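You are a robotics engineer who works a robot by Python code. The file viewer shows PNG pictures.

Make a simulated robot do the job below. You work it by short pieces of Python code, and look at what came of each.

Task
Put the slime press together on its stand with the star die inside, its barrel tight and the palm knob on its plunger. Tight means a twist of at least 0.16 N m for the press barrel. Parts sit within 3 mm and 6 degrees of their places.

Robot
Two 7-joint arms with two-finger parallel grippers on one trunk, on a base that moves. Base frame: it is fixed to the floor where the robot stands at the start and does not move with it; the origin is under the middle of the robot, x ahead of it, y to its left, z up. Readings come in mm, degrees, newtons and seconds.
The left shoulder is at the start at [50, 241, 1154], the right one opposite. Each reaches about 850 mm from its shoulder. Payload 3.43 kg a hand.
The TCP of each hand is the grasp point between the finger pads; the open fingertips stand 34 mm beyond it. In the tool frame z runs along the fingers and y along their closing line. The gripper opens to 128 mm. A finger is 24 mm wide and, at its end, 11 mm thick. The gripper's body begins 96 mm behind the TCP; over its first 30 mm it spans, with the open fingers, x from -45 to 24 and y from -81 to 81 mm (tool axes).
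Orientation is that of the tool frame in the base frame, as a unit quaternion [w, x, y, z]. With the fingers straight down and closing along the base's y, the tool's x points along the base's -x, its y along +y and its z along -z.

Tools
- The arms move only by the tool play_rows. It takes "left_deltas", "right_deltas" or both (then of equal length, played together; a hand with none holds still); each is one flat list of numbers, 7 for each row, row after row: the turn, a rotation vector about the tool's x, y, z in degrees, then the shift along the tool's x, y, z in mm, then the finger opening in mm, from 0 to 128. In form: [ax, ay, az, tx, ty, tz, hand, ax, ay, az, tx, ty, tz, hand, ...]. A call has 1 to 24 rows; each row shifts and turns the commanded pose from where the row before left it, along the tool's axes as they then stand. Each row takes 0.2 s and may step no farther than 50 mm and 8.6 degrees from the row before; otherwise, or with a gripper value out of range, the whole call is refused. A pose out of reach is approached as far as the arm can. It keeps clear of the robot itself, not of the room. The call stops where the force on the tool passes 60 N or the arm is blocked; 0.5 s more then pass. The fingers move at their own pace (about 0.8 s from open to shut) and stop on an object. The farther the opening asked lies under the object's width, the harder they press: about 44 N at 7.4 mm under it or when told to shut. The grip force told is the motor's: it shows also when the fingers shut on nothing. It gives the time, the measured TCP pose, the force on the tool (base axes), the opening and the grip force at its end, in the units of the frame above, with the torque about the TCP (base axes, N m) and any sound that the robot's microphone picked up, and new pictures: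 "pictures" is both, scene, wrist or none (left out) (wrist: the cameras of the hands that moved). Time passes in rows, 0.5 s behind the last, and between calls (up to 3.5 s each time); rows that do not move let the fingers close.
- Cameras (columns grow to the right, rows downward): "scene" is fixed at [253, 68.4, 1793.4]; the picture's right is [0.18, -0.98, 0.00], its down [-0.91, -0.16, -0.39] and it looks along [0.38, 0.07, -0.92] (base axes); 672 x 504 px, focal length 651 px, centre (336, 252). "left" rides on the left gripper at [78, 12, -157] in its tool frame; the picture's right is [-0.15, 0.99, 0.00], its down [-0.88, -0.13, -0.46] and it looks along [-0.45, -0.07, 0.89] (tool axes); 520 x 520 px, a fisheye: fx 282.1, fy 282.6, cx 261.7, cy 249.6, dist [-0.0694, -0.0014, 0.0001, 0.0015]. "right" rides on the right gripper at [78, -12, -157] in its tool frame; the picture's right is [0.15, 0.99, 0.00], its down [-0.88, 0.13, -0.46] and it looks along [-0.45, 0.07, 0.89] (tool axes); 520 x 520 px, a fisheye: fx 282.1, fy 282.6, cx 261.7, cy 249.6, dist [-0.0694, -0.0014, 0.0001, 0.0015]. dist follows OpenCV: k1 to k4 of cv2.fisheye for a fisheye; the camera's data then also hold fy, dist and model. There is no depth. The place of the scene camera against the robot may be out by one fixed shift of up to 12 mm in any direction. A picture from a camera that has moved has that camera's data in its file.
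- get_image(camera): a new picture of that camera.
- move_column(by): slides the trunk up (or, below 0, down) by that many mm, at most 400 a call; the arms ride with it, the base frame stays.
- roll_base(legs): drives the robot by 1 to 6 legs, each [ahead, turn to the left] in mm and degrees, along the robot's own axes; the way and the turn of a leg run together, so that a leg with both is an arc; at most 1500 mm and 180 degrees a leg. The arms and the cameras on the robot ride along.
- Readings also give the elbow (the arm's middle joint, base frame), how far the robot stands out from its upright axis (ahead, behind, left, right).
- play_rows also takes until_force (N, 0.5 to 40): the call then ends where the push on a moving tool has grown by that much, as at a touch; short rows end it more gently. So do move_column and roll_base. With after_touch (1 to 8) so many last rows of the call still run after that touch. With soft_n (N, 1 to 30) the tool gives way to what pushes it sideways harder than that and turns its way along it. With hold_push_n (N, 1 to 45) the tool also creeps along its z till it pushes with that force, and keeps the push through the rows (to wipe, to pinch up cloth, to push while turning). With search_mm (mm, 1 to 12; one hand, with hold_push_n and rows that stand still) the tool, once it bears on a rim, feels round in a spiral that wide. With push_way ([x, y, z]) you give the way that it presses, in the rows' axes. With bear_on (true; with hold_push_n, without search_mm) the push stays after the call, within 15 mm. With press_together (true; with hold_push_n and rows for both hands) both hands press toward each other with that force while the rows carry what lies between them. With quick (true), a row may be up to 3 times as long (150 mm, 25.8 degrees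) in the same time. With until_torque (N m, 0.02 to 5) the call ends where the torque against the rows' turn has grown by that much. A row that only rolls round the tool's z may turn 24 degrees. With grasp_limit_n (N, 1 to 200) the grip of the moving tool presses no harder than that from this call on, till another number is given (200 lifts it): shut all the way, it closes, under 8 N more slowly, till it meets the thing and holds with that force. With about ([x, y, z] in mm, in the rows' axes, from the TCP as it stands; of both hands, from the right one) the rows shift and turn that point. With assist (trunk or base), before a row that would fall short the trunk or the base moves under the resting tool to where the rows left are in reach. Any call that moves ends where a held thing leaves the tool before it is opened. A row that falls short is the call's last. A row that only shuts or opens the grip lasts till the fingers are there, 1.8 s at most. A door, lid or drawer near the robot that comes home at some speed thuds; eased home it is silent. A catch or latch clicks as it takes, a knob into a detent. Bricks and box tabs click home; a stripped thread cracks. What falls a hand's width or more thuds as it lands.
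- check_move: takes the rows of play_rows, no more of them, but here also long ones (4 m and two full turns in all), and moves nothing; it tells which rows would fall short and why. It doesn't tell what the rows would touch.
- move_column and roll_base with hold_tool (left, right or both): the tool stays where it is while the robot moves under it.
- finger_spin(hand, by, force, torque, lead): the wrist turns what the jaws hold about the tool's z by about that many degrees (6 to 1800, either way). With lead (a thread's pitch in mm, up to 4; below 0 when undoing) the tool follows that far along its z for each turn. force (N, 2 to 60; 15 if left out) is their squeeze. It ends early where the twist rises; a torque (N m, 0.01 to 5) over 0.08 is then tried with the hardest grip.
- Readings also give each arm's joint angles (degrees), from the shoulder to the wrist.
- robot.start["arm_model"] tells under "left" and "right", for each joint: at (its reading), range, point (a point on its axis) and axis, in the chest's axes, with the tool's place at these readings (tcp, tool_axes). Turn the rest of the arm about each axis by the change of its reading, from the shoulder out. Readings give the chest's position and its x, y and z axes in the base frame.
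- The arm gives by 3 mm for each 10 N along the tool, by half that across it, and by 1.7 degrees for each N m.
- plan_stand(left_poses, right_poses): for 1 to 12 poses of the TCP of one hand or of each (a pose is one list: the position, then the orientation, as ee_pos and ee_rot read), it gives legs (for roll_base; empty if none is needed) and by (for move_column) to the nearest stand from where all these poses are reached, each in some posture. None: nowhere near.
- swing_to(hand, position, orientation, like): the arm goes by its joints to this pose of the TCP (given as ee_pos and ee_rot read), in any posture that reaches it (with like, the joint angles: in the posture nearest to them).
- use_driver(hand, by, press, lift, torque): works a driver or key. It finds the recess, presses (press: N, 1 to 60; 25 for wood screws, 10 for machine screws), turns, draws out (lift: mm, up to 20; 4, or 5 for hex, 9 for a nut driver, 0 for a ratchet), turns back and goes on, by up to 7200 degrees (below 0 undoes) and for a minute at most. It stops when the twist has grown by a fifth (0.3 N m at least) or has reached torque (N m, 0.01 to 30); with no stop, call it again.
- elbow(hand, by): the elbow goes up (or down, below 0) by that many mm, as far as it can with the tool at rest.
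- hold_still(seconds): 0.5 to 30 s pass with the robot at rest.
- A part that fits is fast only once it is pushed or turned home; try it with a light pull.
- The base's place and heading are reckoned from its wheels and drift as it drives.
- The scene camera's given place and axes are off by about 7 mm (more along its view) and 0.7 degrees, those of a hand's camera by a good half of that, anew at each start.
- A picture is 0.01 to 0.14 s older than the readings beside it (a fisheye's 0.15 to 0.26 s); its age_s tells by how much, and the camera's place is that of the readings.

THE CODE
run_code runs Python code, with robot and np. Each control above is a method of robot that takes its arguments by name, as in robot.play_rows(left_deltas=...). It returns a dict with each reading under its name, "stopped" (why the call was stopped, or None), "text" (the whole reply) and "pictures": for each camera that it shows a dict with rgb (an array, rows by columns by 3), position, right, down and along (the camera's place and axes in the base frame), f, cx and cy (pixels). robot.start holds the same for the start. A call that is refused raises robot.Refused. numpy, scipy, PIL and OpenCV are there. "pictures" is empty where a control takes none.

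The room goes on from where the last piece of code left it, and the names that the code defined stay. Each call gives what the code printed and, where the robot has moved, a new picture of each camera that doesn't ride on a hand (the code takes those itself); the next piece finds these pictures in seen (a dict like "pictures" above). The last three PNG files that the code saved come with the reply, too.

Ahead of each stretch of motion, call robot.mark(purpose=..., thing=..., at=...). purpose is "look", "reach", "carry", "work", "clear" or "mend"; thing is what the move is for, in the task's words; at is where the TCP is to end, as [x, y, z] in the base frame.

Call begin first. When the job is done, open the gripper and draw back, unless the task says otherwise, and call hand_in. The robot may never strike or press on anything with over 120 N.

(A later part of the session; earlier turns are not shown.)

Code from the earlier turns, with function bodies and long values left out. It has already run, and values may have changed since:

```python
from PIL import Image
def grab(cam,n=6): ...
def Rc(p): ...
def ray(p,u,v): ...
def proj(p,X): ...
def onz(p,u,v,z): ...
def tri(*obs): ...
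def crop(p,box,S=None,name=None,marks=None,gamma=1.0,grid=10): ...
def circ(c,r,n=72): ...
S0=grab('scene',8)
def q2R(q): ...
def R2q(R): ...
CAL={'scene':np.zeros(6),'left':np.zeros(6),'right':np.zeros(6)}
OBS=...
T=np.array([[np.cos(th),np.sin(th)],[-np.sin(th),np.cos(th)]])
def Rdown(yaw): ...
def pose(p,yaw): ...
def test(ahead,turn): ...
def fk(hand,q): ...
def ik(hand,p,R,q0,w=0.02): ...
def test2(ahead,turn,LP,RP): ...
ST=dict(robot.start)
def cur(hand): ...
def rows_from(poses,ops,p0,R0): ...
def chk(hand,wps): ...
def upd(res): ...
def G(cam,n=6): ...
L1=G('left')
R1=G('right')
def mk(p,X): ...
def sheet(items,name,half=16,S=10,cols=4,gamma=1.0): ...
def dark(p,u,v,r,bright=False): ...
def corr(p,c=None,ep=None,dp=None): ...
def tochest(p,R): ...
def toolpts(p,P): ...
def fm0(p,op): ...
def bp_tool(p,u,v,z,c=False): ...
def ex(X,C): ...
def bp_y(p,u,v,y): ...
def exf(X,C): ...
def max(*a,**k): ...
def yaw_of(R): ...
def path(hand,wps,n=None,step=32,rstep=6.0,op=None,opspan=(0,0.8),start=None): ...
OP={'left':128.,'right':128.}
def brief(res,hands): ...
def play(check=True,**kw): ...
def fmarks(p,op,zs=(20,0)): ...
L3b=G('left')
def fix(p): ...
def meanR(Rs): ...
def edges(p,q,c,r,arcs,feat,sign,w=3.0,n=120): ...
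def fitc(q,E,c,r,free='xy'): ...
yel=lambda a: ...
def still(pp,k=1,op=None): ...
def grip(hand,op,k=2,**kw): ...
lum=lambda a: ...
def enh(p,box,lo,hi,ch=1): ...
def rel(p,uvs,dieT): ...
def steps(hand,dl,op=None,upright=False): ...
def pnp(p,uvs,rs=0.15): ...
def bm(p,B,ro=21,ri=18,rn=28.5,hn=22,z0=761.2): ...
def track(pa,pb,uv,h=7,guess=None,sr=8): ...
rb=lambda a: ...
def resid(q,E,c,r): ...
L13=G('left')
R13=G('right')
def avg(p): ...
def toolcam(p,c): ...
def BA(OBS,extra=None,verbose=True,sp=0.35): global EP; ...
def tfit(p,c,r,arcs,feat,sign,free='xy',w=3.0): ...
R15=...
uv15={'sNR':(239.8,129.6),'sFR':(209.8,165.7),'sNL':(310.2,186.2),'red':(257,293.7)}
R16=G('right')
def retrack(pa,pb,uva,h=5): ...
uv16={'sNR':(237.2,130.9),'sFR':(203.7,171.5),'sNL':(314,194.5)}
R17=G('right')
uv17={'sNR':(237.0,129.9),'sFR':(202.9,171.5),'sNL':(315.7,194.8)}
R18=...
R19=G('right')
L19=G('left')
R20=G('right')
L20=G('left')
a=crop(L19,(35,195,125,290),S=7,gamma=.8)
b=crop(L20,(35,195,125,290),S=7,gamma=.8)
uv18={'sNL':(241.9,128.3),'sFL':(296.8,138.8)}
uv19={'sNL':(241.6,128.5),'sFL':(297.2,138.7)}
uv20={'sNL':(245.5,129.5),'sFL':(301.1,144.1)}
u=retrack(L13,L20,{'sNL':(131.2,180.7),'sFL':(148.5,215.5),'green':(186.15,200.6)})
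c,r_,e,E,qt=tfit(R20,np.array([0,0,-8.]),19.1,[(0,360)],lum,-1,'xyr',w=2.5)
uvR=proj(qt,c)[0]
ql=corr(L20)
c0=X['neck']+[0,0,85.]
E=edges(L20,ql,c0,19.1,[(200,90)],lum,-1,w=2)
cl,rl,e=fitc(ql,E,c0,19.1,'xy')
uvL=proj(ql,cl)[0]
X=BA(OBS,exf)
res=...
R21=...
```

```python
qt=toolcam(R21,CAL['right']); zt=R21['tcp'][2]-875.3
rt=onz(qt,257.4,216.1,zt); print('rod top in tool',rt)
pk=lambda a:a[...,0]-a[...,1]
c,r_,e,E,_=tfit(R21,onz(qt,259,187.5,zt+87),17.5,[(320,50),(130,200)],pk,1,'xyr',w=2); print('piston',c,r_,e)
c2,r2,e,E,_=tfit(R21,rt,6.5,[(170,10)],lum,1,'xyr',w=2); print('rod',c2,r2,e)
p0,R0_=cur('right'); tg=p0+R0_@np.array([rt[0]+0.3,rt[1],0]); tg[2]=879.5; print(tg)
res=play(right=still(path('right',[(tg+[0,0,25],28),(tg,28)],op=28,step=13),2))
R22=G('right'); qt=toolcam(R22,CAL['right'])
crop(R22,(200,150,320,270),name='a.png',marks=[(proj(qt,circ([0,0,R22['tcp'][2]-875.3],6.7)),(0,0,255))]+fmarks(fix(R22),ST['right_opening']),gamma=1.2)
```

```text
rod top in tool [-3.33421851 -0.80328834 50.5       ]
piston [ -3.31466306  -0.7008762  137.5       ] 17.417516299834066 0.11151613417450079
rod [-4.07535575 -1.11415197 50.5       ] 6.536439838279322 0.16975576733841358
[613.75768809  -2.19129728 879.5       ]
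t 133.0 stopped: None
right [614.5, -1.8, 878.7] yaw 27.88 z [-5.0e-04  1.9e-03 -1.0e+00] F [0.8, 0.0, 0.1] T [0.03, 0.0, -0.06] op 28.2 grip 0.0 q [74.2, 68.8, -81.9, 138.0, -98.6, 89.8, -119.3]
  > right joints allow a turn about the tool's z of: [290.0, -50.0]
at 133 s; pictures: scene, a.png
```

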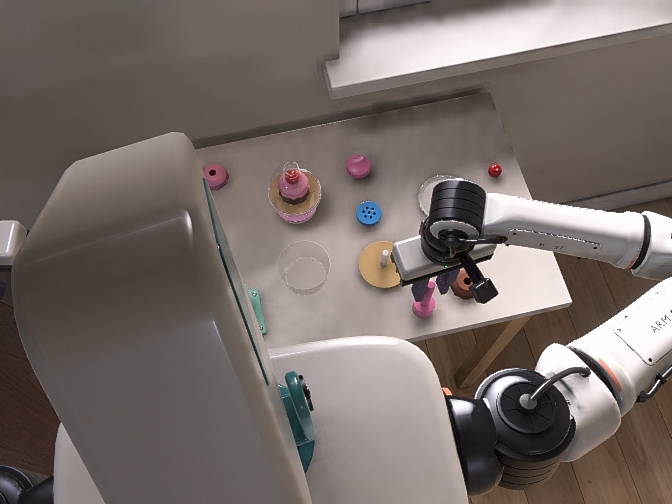

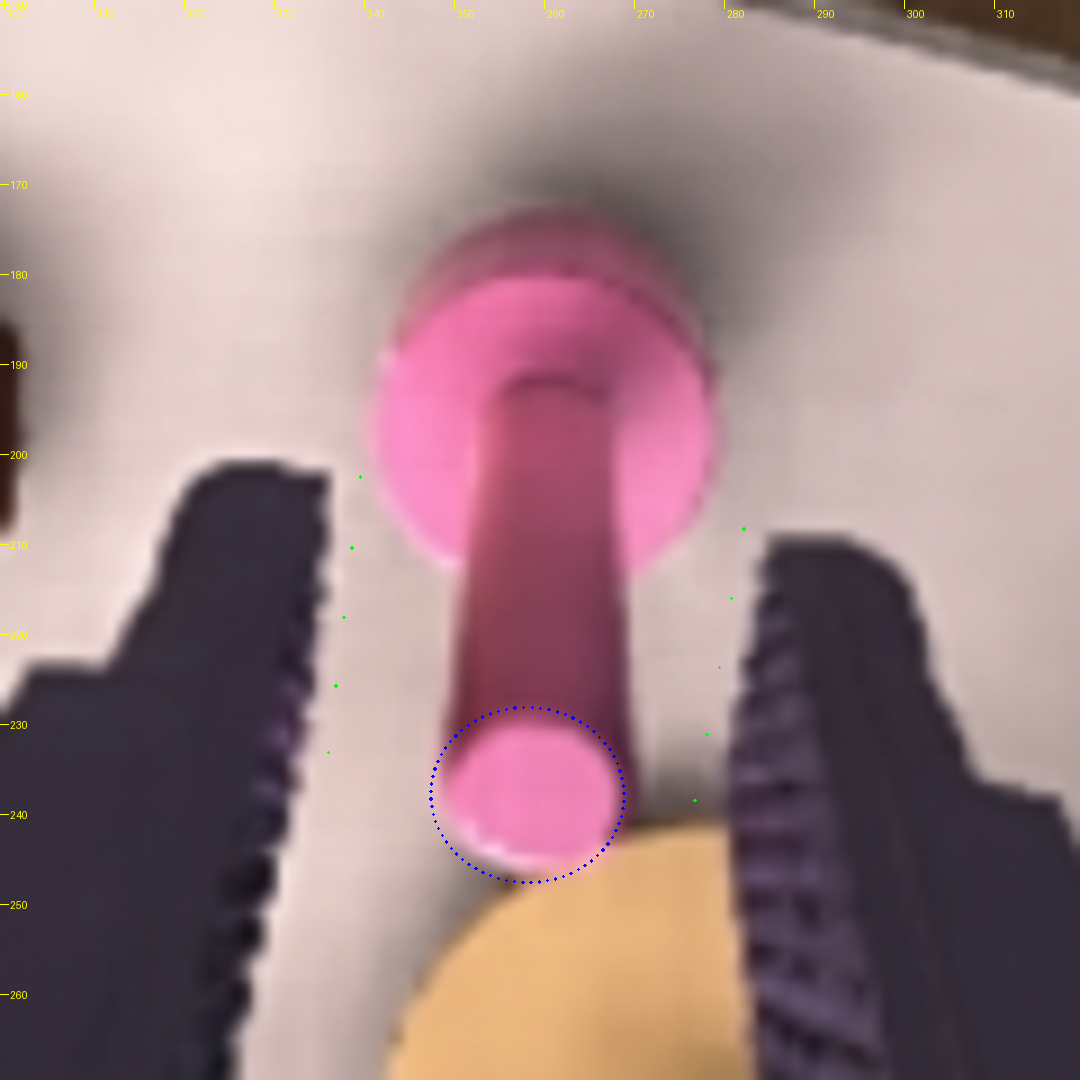

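```python
res=grip('right',5,1)
assert 8<ST['right_opening']<16,'no rod'
robot.mark(purpose='carry',thing='plunger',at=[539,319,961])
res=play(right=still(path('right',[([613,3,925],28),([598,80,1015],32),([560,240,1060],41),([539,319.4,1052],45)],step=32),2))
if res:
    R23=G('right'); L23=G('left')
    crop(R23,(190,120,330,270),name='a.png',marks=[(proj(corr(fix(R23)),circ(X['mouth'],22)),(255,0,0))])
    crop(L23,(0,220,110,340),name='b.png',gamma=.8)
```

```text
t 133.6 stopped: None
right [614.5, -1.8, 878.6] yaw 27.88 z [-5.0e-04  1.9e-03 -1.0e+00] F [0.0, 0.6, 0.7] T [-0.01, -0.01, -0.03] op 12.8 grip 33.7 q [74.2, 68.8, -81.9, 138.0, -98.6, 89.8, -119.3]
  > right joints allow a turn about the tool's z of: [290.0, -50.0]
t 137.4 stopped: None
right [539.5, 320.6, 1051.3] yaw 45.03 z [ 0.0012 -0.0082 -1.    ] F [-0.5, 0.2, 0.1] T [-0.01, 0.02, 0.01] op 12.8 grip 33.5 q [106.4, -0.8, -81.0, 91.4, -73.0, 98.4, -110.6]
  > right joints allow a turn about the tool's z of: [320.0, -60.0]
at 137 s; pictures: scene, a.png, b.png
```

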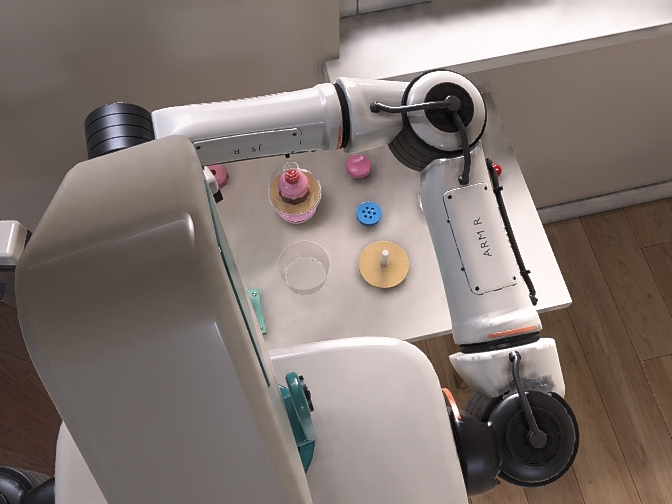

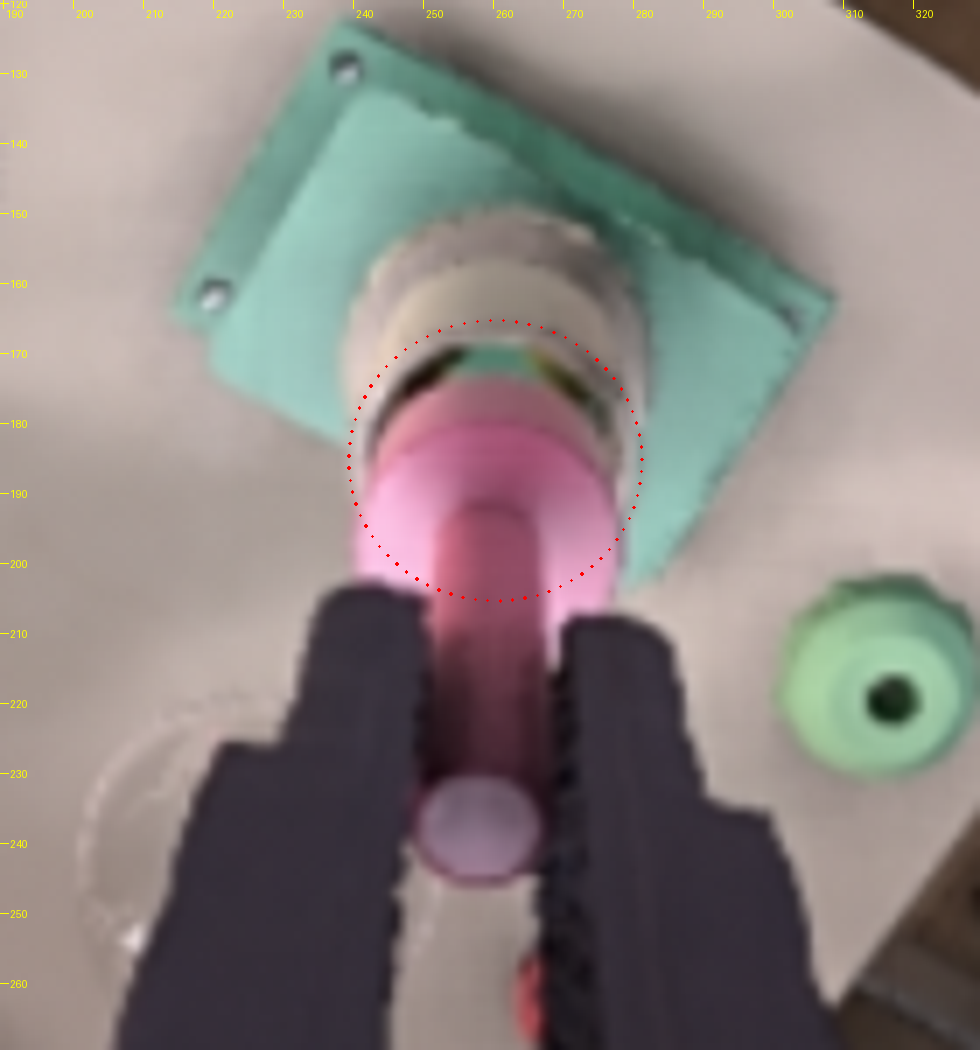

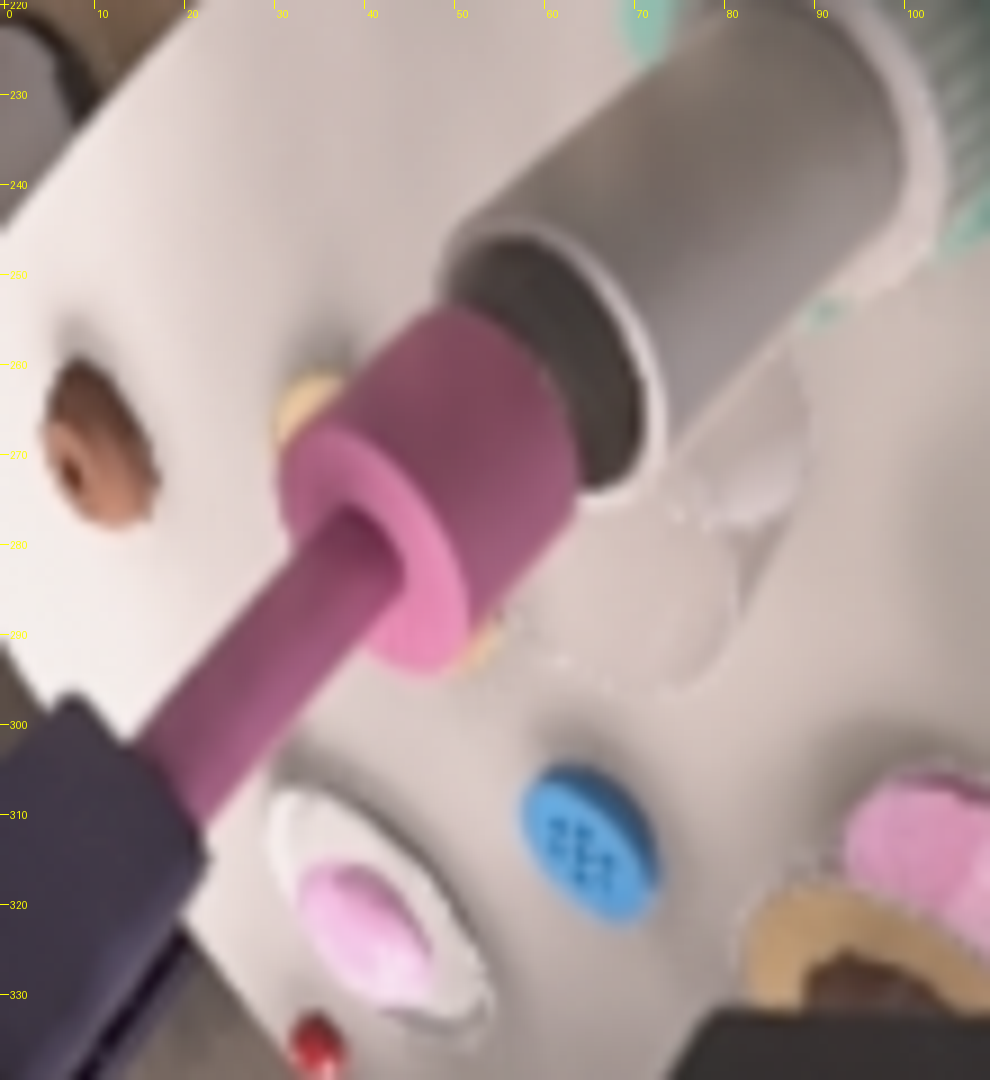

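```python
uv23={'sNR':(239,129.2),'sFR':(220.2,161.7),'green':dark(R23,317,219.3,5.5)[1:]}
q,t2,R2,x=pnp(R23,uv23,rs=.2); print(x.round(2),t2.round(1),R2[:,2].round(4),[(proj(q,X[n])[0]-v).round(1) for n,v in uv23.items()])
E=edges(R23,q,X['mouth'],19,[(195,250),(285,345)],lum,-1,w=2.2); cm,rm,e=fitc(q,E,X['mouth'],18.9,'xy'); print('mouth direct',(cm-X['mouth']).round(2),e)
cp_,rp,e,E,qt=tfit(R23,np.array([0,0,90.3]),17.45,[(175,205),(335,15)],pk,1,'xyr',w=2); print('piston top',cp_.round(2),rp,e)
cb,rb_,e,E2,qt=tfit(R23,np.array([0,0,117.]),17.45,[(235,305)],pk,1,'xy',w=2.5); print('piston bottom',cb.round(2),e)
cr=onz(qt,257.7,238.1,3.4); print('rod top',cr)
PB=np.array([cb[0],(cb[1]+cp_[1])/2,117.]); pb=t2+R2@PB; print('bottom-mouth',(pb-X['mouth']).round(2),(pb-cm).round(2))
ql,_,_,x=pnp(L23,retrack(L13,L23,{'sNL':(131.2,180.7),'sFL':(148.5,215.5),'green':(186.15,200.6)})); print(x.round(2))
crop(L23,(20,235,85,305),name='b.png',gamma=.8,marks=[(proj(ql,circ(X['mouth'],19)),(0,255,0)),(proj(ql,circ(pb,17.45)),(0,0,255)),(proj(ql,circ(pb+[0,0,26.7],17.45)),(0,255,255))])
crop(R23,(230,155,290,215),name='a.png',marks=[(proj(q,circ(cm,18.9)),(0,255,0)),(proj(q,circ(pb,17.45)),(0,0,255)),(proj(q,circ(t2+R2@cp_,17.45)),(0,255,255))])
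```

```text
[-0.75  0.2   0.64  0.03  0.05  0.07] [ 538.5  321.  1051.9] [ 3.0e-04 -7.6e-03 -1.0e+00] [array([-0., -0.]), array([ 0., -0.]), array([0.1, 0. ])]
mouth direct [-0.31  0.51  0.  ] 0.16722245945553027
piston top [ 0.23 -0.34 90.3 ] 17.65573391732713 0.02076348557719143
piston bottom [-6.00e-02 -4.50e-01  1.17e+02] 0.14339109533422167
rod top [-0.11753097 -0.23707412  3.4       ]
bottom-mouth [-0.16  0.58 15.42] [ 0.15  0.07 15.42]
[-0.09  1.15  1.39  0.02 -0.01 -0.08]
at 137 s; pictures: b.png, a.png
```

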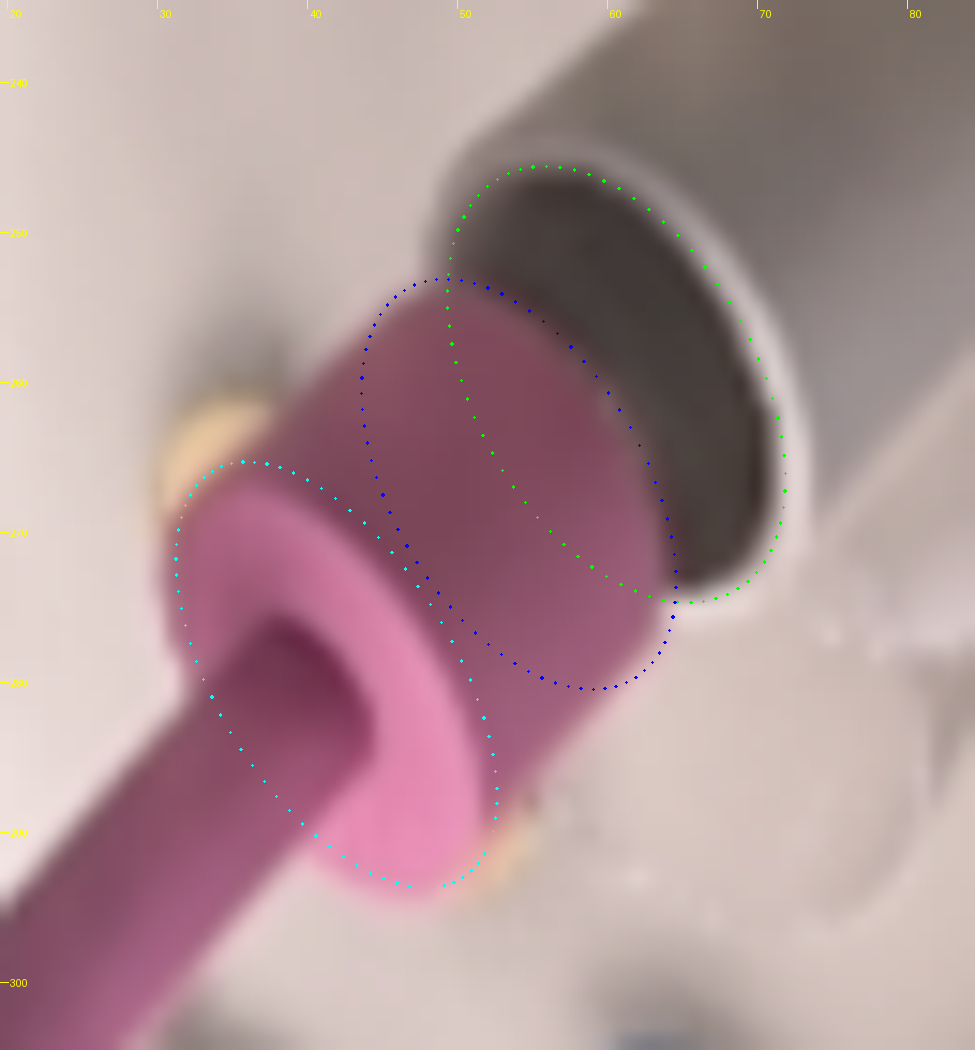

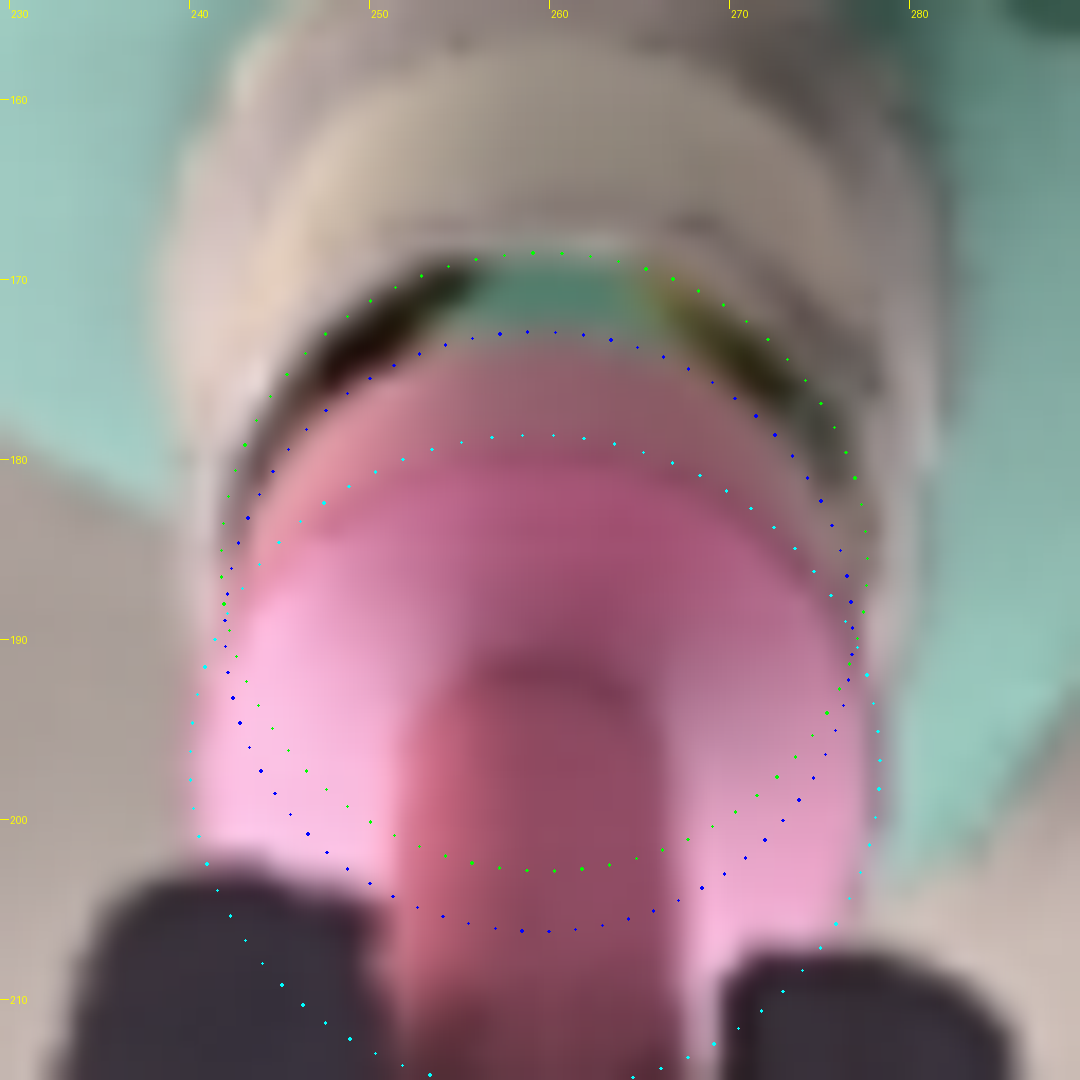

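```python
def zrows(ds,op): return [v for d in ds for v in (0,0,0,0,0,float(d),float(op))]
res=upd(robot.play_rows(right_deltas=zrows([3,4,4,3,3]+[5]*13+[3,3,2.5,2.5,2.5,2.5],5),until_force=5)); brief(res,['right'])
R24=G('right'); L24=G('left')
crop(R24,(190,120,330,270),name='a.png')
crop(L24,(0,200,120,330),name='b.png',gamma=.8)
```

```text
t 142.4 stopped: stopped in row 23 (right hand): the force on the tool changed by as much as was asked; the commanded pose now lies on the row's line, as far along as the tool got
right [539.2, 320.9, 962.6] yaw 45.03 z [ 0.0012 -0.0082 -1.    ] F [-0.2, 0.8, 1.2] T [0.0, -0.02, 0.0] op 12.8 grip 33.6 q [99.0, -0.1, -89.5, 96.6, -80.8, 89.8, -108.7]
  > right joints allow a turn about the tool's z of: [300.0, -60.0]
  > stopped in row 23 (right hand): the force on the tool changed by as much as was asked; the commanded pose now lies on the row's line, as far along as the tool got
at 142 s; pictures: scene, a.png, b.png
```

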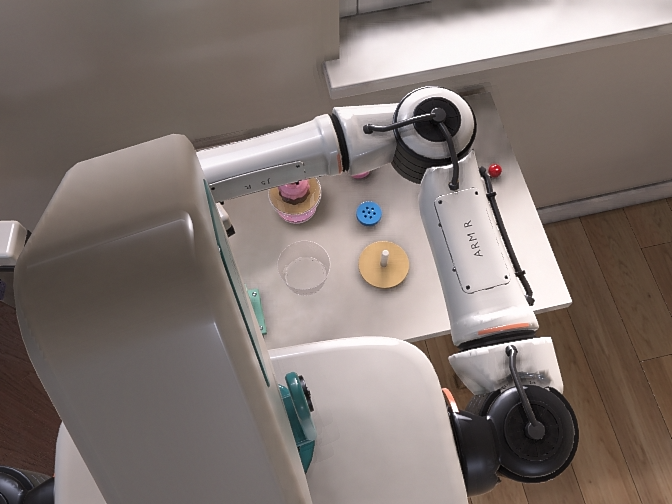

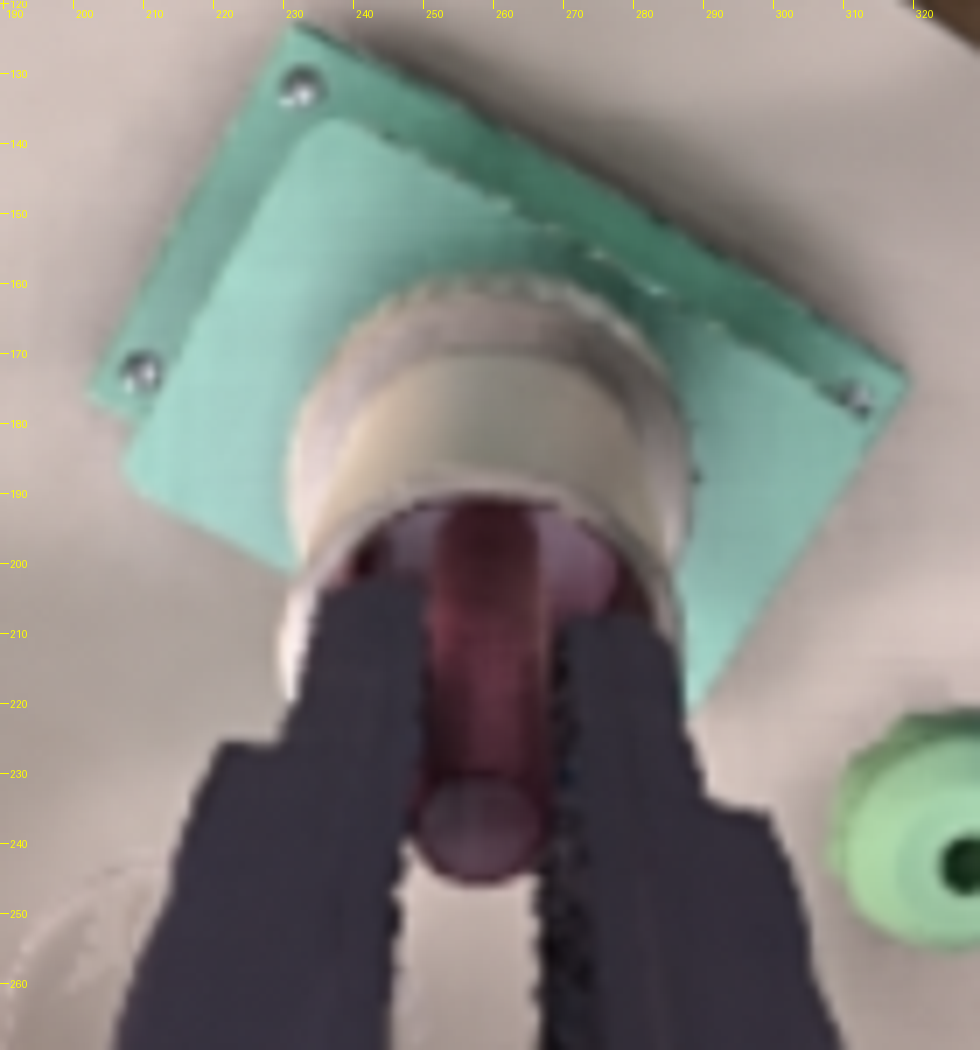

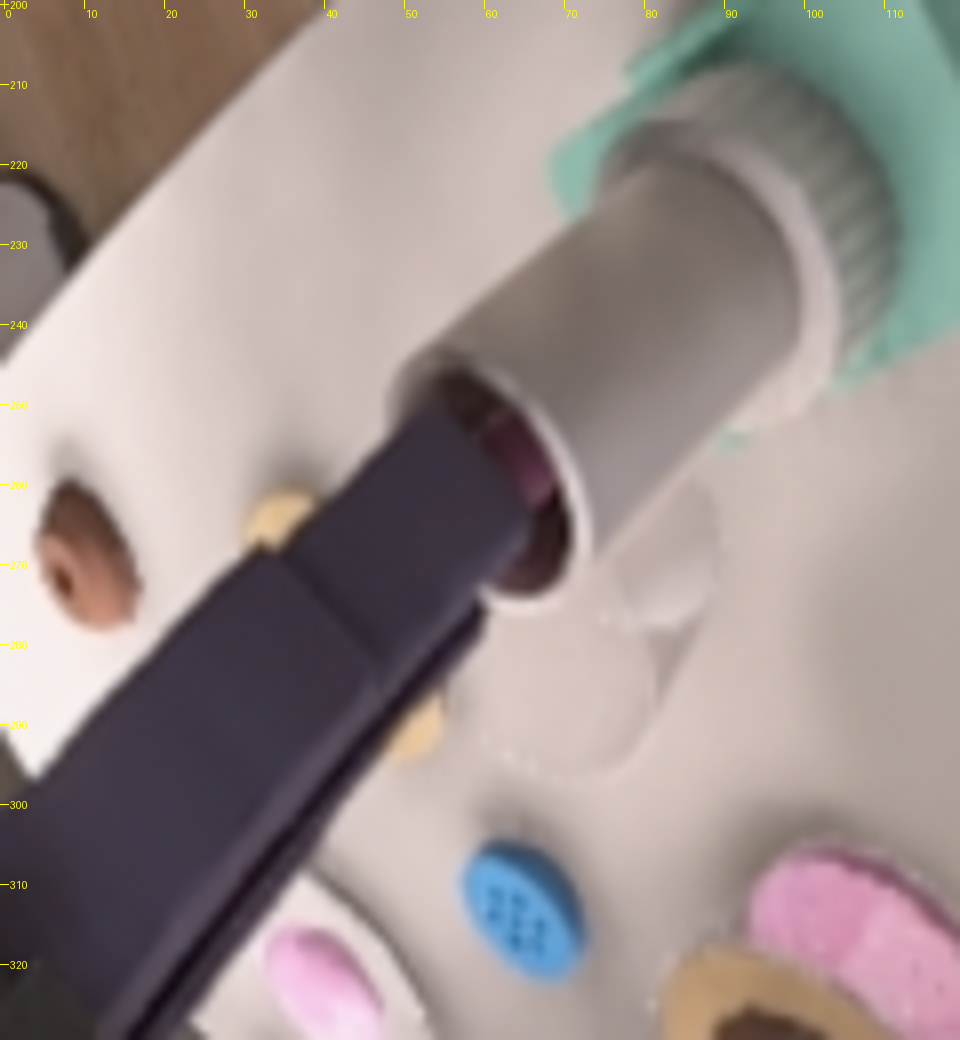

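```python
robot.mark(purpose='clear',thing='plunger',at=[541,318,1015])
p0,R0_=cur('right')
pp=path('right',[([539.5,320,990],45),([541,318,1014],44)],step=18)
poses=[(p0,R0_)]*3+pp[0]+[pp[0][-1]]; ops=[22,34,44]+list(np.linspace(48,60,len(pp[0])))+[60]
res=play(right=(poses,ops,pp[2]))
R25=G('right'); L25=G('left')
crop(R25,(190,110,330,260),name='a.png')
crop(L25,(0,200,120,330),name='b.png',gamma=.8)
```

```text
t 145.2 stopped: None
right [542.7, 318.0, 1013.5] yaw 43.94 z [-0.0015  0.0037 -1.    ] F [-0.6, -0.5, -0.2] T [-0.02, -0.01, 0.0] op 60.4 grip 0.1 q [103.3, 0.9, -84.5, 95.4, -76.3, 94.1, -108.7]
  > right joints allow a turn about the tool's z of: [320.0, -60.0]
at 145 s; pictures: scene, a.png, b.png
```

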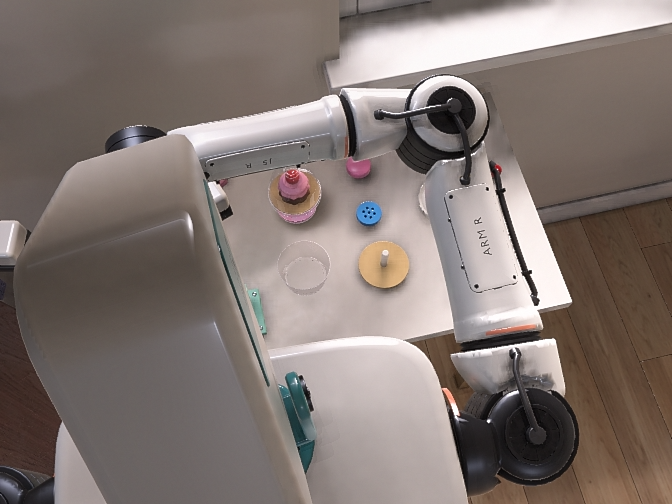

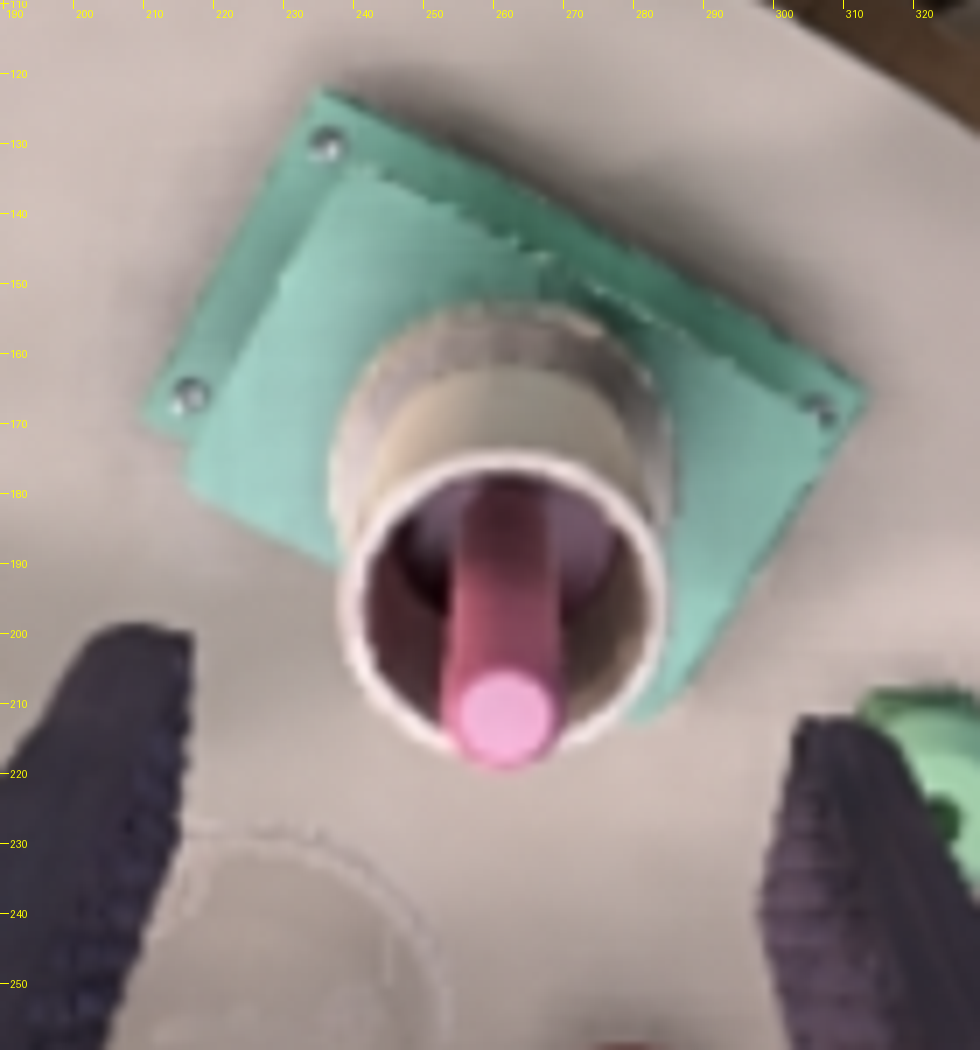

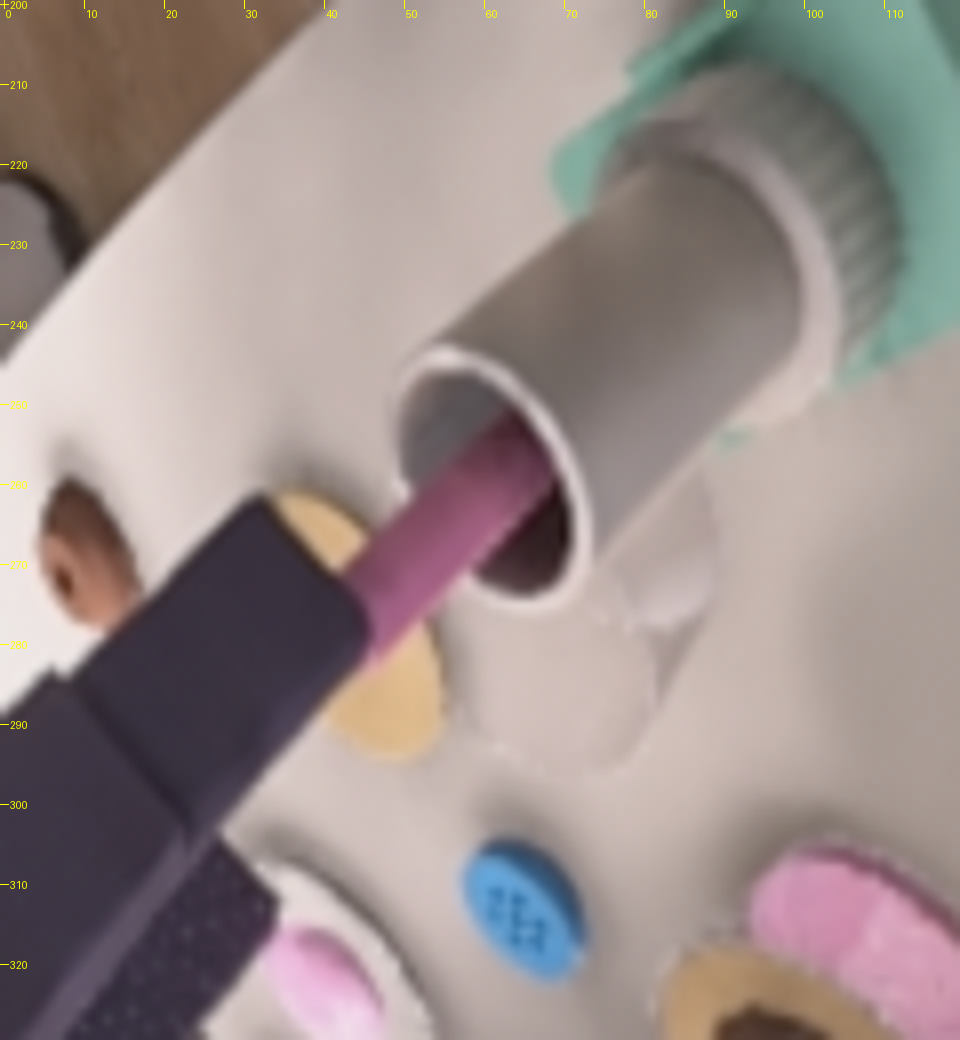

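```python
uv25={'sNR':(236.2,130),'sFR':(216.6,165.9),'sNL':(306.2,168.5)}
q,t2,R2,x=pnp(R25,uv25,rs=.2); print(x.round(2),t2.round(1),[(proj(q,X[n])[0]-v).round(1) for n,v in uv25.items()])
E=edges(R25,q,X['mouth'],19,[(120,60)],lum,-1,w=2.2); cm,rm,e=fitc(q,E,X['mouth'],18.9,'xyr'); print('mouth',(cm-X['mouth']).round(2),rm,e)
c0=onz(q,261.6,212,958); E=edges(R25,q,c0,5.3,[(0,360)],lum,1,w=1.5); cr,rr,e=fitc(q,E,c0,5.3,'xyr'); print('rod top - mouth',(cr-cm).round(2),rr,e); ROD=cr; MOUTH25=cm
crop(S0,(290,0,450,190),S=6,name='a.png')
crop(R1,(100,200,300,335),S=6,name='b.png',gamma=.8)
```

```text
[-1.62  0.44 -0.28  0.02  0.1   0.14] [ 540.7  318.6 1013.2] [array([ 0.1, -0. ]), array([-0. ,  0.1]), array([-0. , -0.1])]
mouth [-0.27  1.1   0.  ] 18.869775895351992 0.14737932952709087
rod top - mouth [ 0.77  0.74 38.49] 5.190937747205302 0.07409146145134038
at 145 s; pictures: a.png, b.png
```

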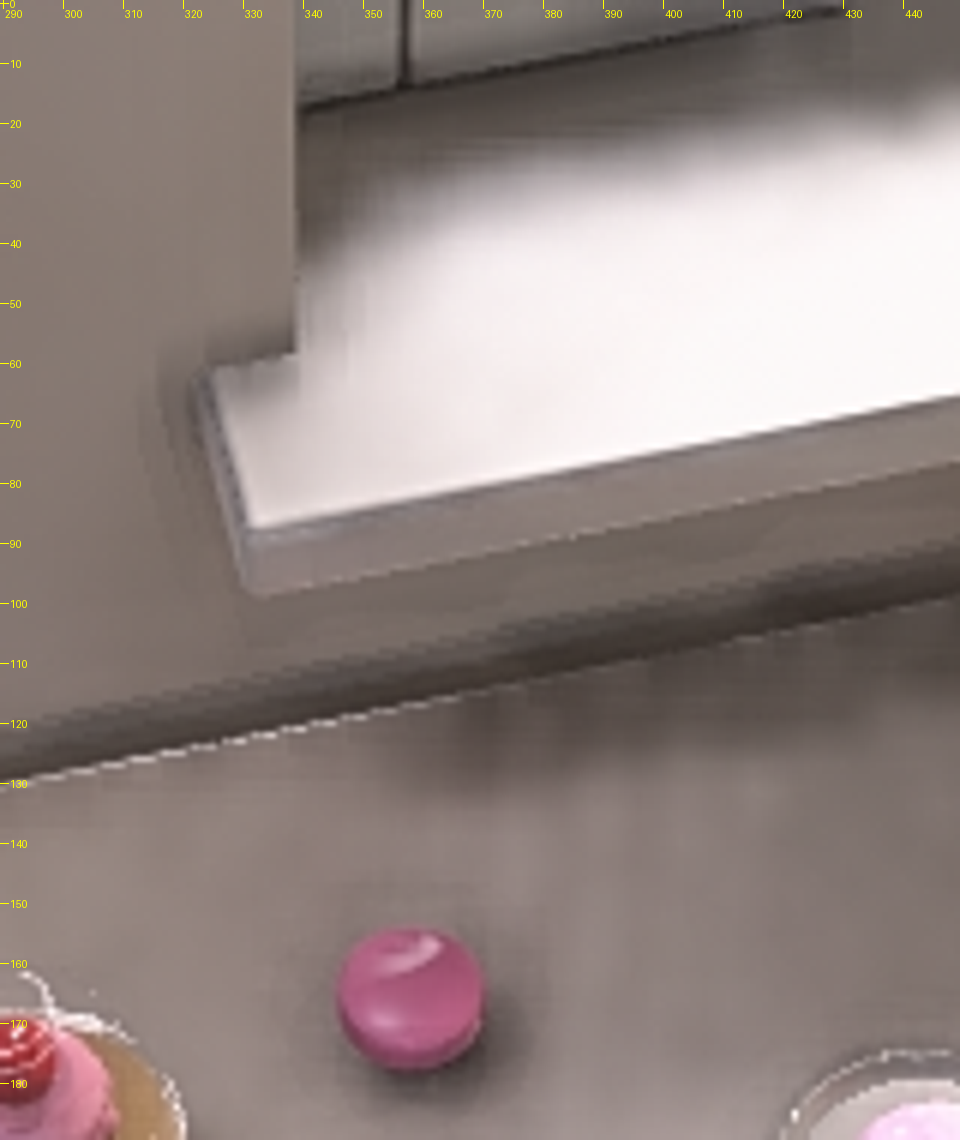

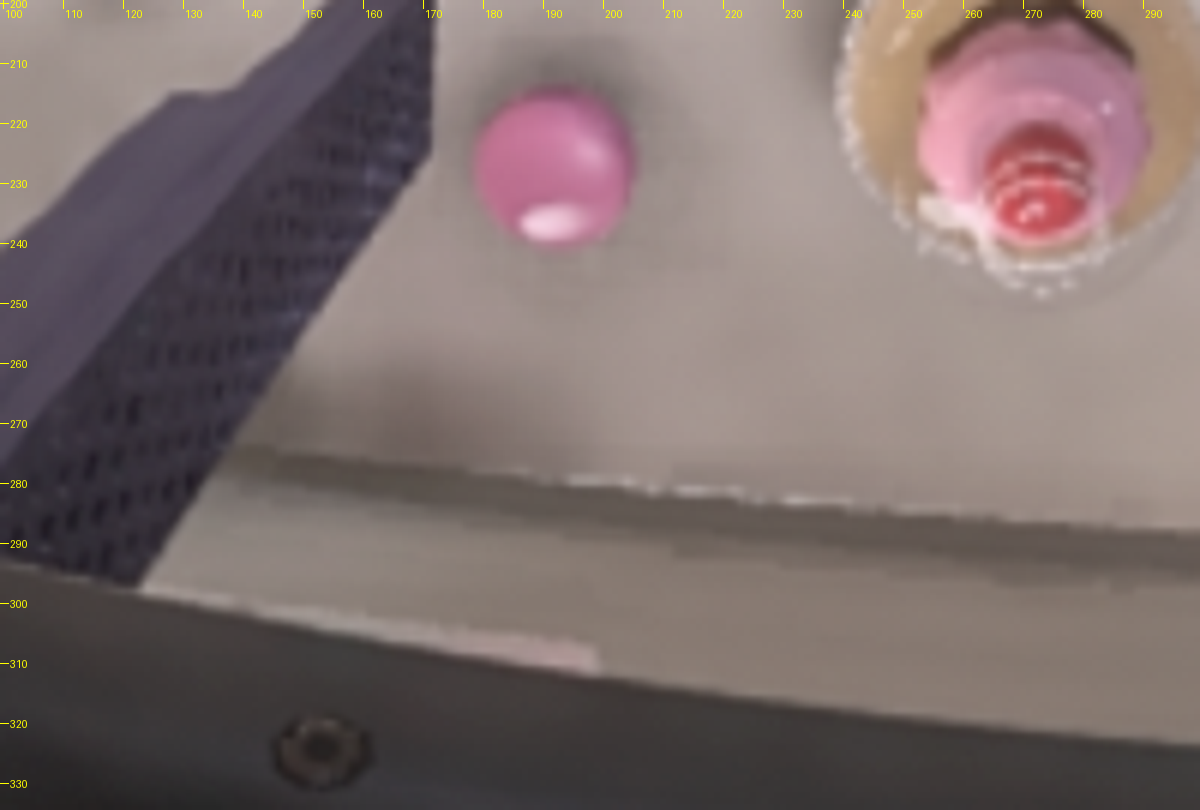

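```python
s=corr(S0); P,e=tri((s,330.5,99),(corr(R1),198.5,307)); print('sill',P,e,(T@P[:2]).round())
for z in (800,850,900,950): P=onz(s,330.5,87.5,z); print(z,P.round(),(T@P[:2]).round(), (T@onz(s,324,61,z)[:2]).round())
print('table far',(T@onz(s,330,122.5,761.5)[:2]).round(),'knob',(T@X['knob'][:2]).round())
print('cupcake top',tri((s,291.3,167),(corr(R1),272.5,238)),'base',onz(s,296,200,762).round())
l=corr(fix(L3b)); 
for p,n in ((L1,'a.png'),(L13,'b.png'),(R13,'c.png')):
    print(proj(corr(p),X['knob']))
u,v=proj(corr(L1),X['knob'])[0]; crop(L1,(int(u)-25,int(v)-25,int(u)+25,int(v)+25),name='a.png',S=14,gamma=.8)
```

```text
sill [910.5 202.5 886.6] [1.0, 1.0] [ 918. -166.]
800 [999. 220. 800.] [1006. -184.] [1069. -185.]
850 [961. 213. 850.] [ 969. -176.] [1028. -178.]
900 [924. 206. 900.] [ 932. -169.] [ 988. -170.]
950 [887. 198. 950.] [ 894. -161.] [ 947. -162.]
table far [ 957. -171.] knob [ 842. -196.]
cupcake top (array([762.7, 239.5, 900.2]), [0.7, 0.7]) base [776. 244. 762.]
[[111.85869658 312.49527009]]
[[ 84.80615696 347.1055897 ]]
[[376.17644283 359.38934556]]
at 145 s; pictures: a.png
```

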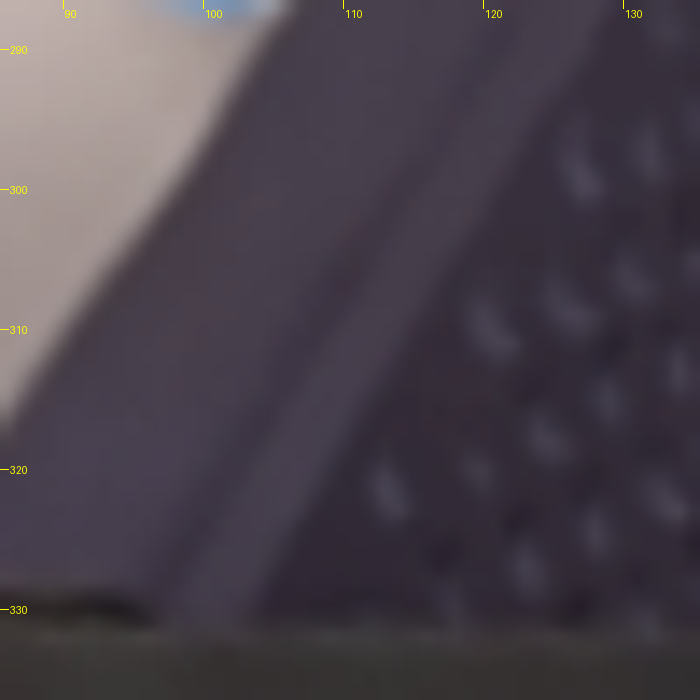

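```python
robot.mark(purpose='reach',thing='palm knob',at=[852,145,800])
res=play(right=still(path('right',[([600,255,1018],39),([720,160,990],28),([825,140,925],23),([848,143.5,858],23)],step=32,op=66),2))
if res:
    R26=G('right'); L26=G('left')
    crop(R26,(190,130,330,280),name='a.png',marks=mk(fix(R26),X)+fmarks(fix(R26),ST['right_opening']))
    crop(R26,(0,0,520,380),S=2,name='c.png',marks=mk(fix(R26),X),grid=40)
    crop(L26,(0,200,120,330),name='b.png',gamma=.8)
```

```text
t 149.1 stopped: None
right [846.5, 142.2, 858.7] yaw 22.96 z [ 3.9e-03  8.0e-04 -1.0e+00] F [0.2, -0.6, -0.2] T [0.0, 0.02, 0.03] op 65.4 grip 0.0 q [87.5, 28.7, -96.1, 69.5, -89.6, 82.3, -142.5]
  > right joints allow a turn about the tool's z of: [310.0, -30.0]
at 149 s; pictures: scene, a.png, c.png, b.png
```

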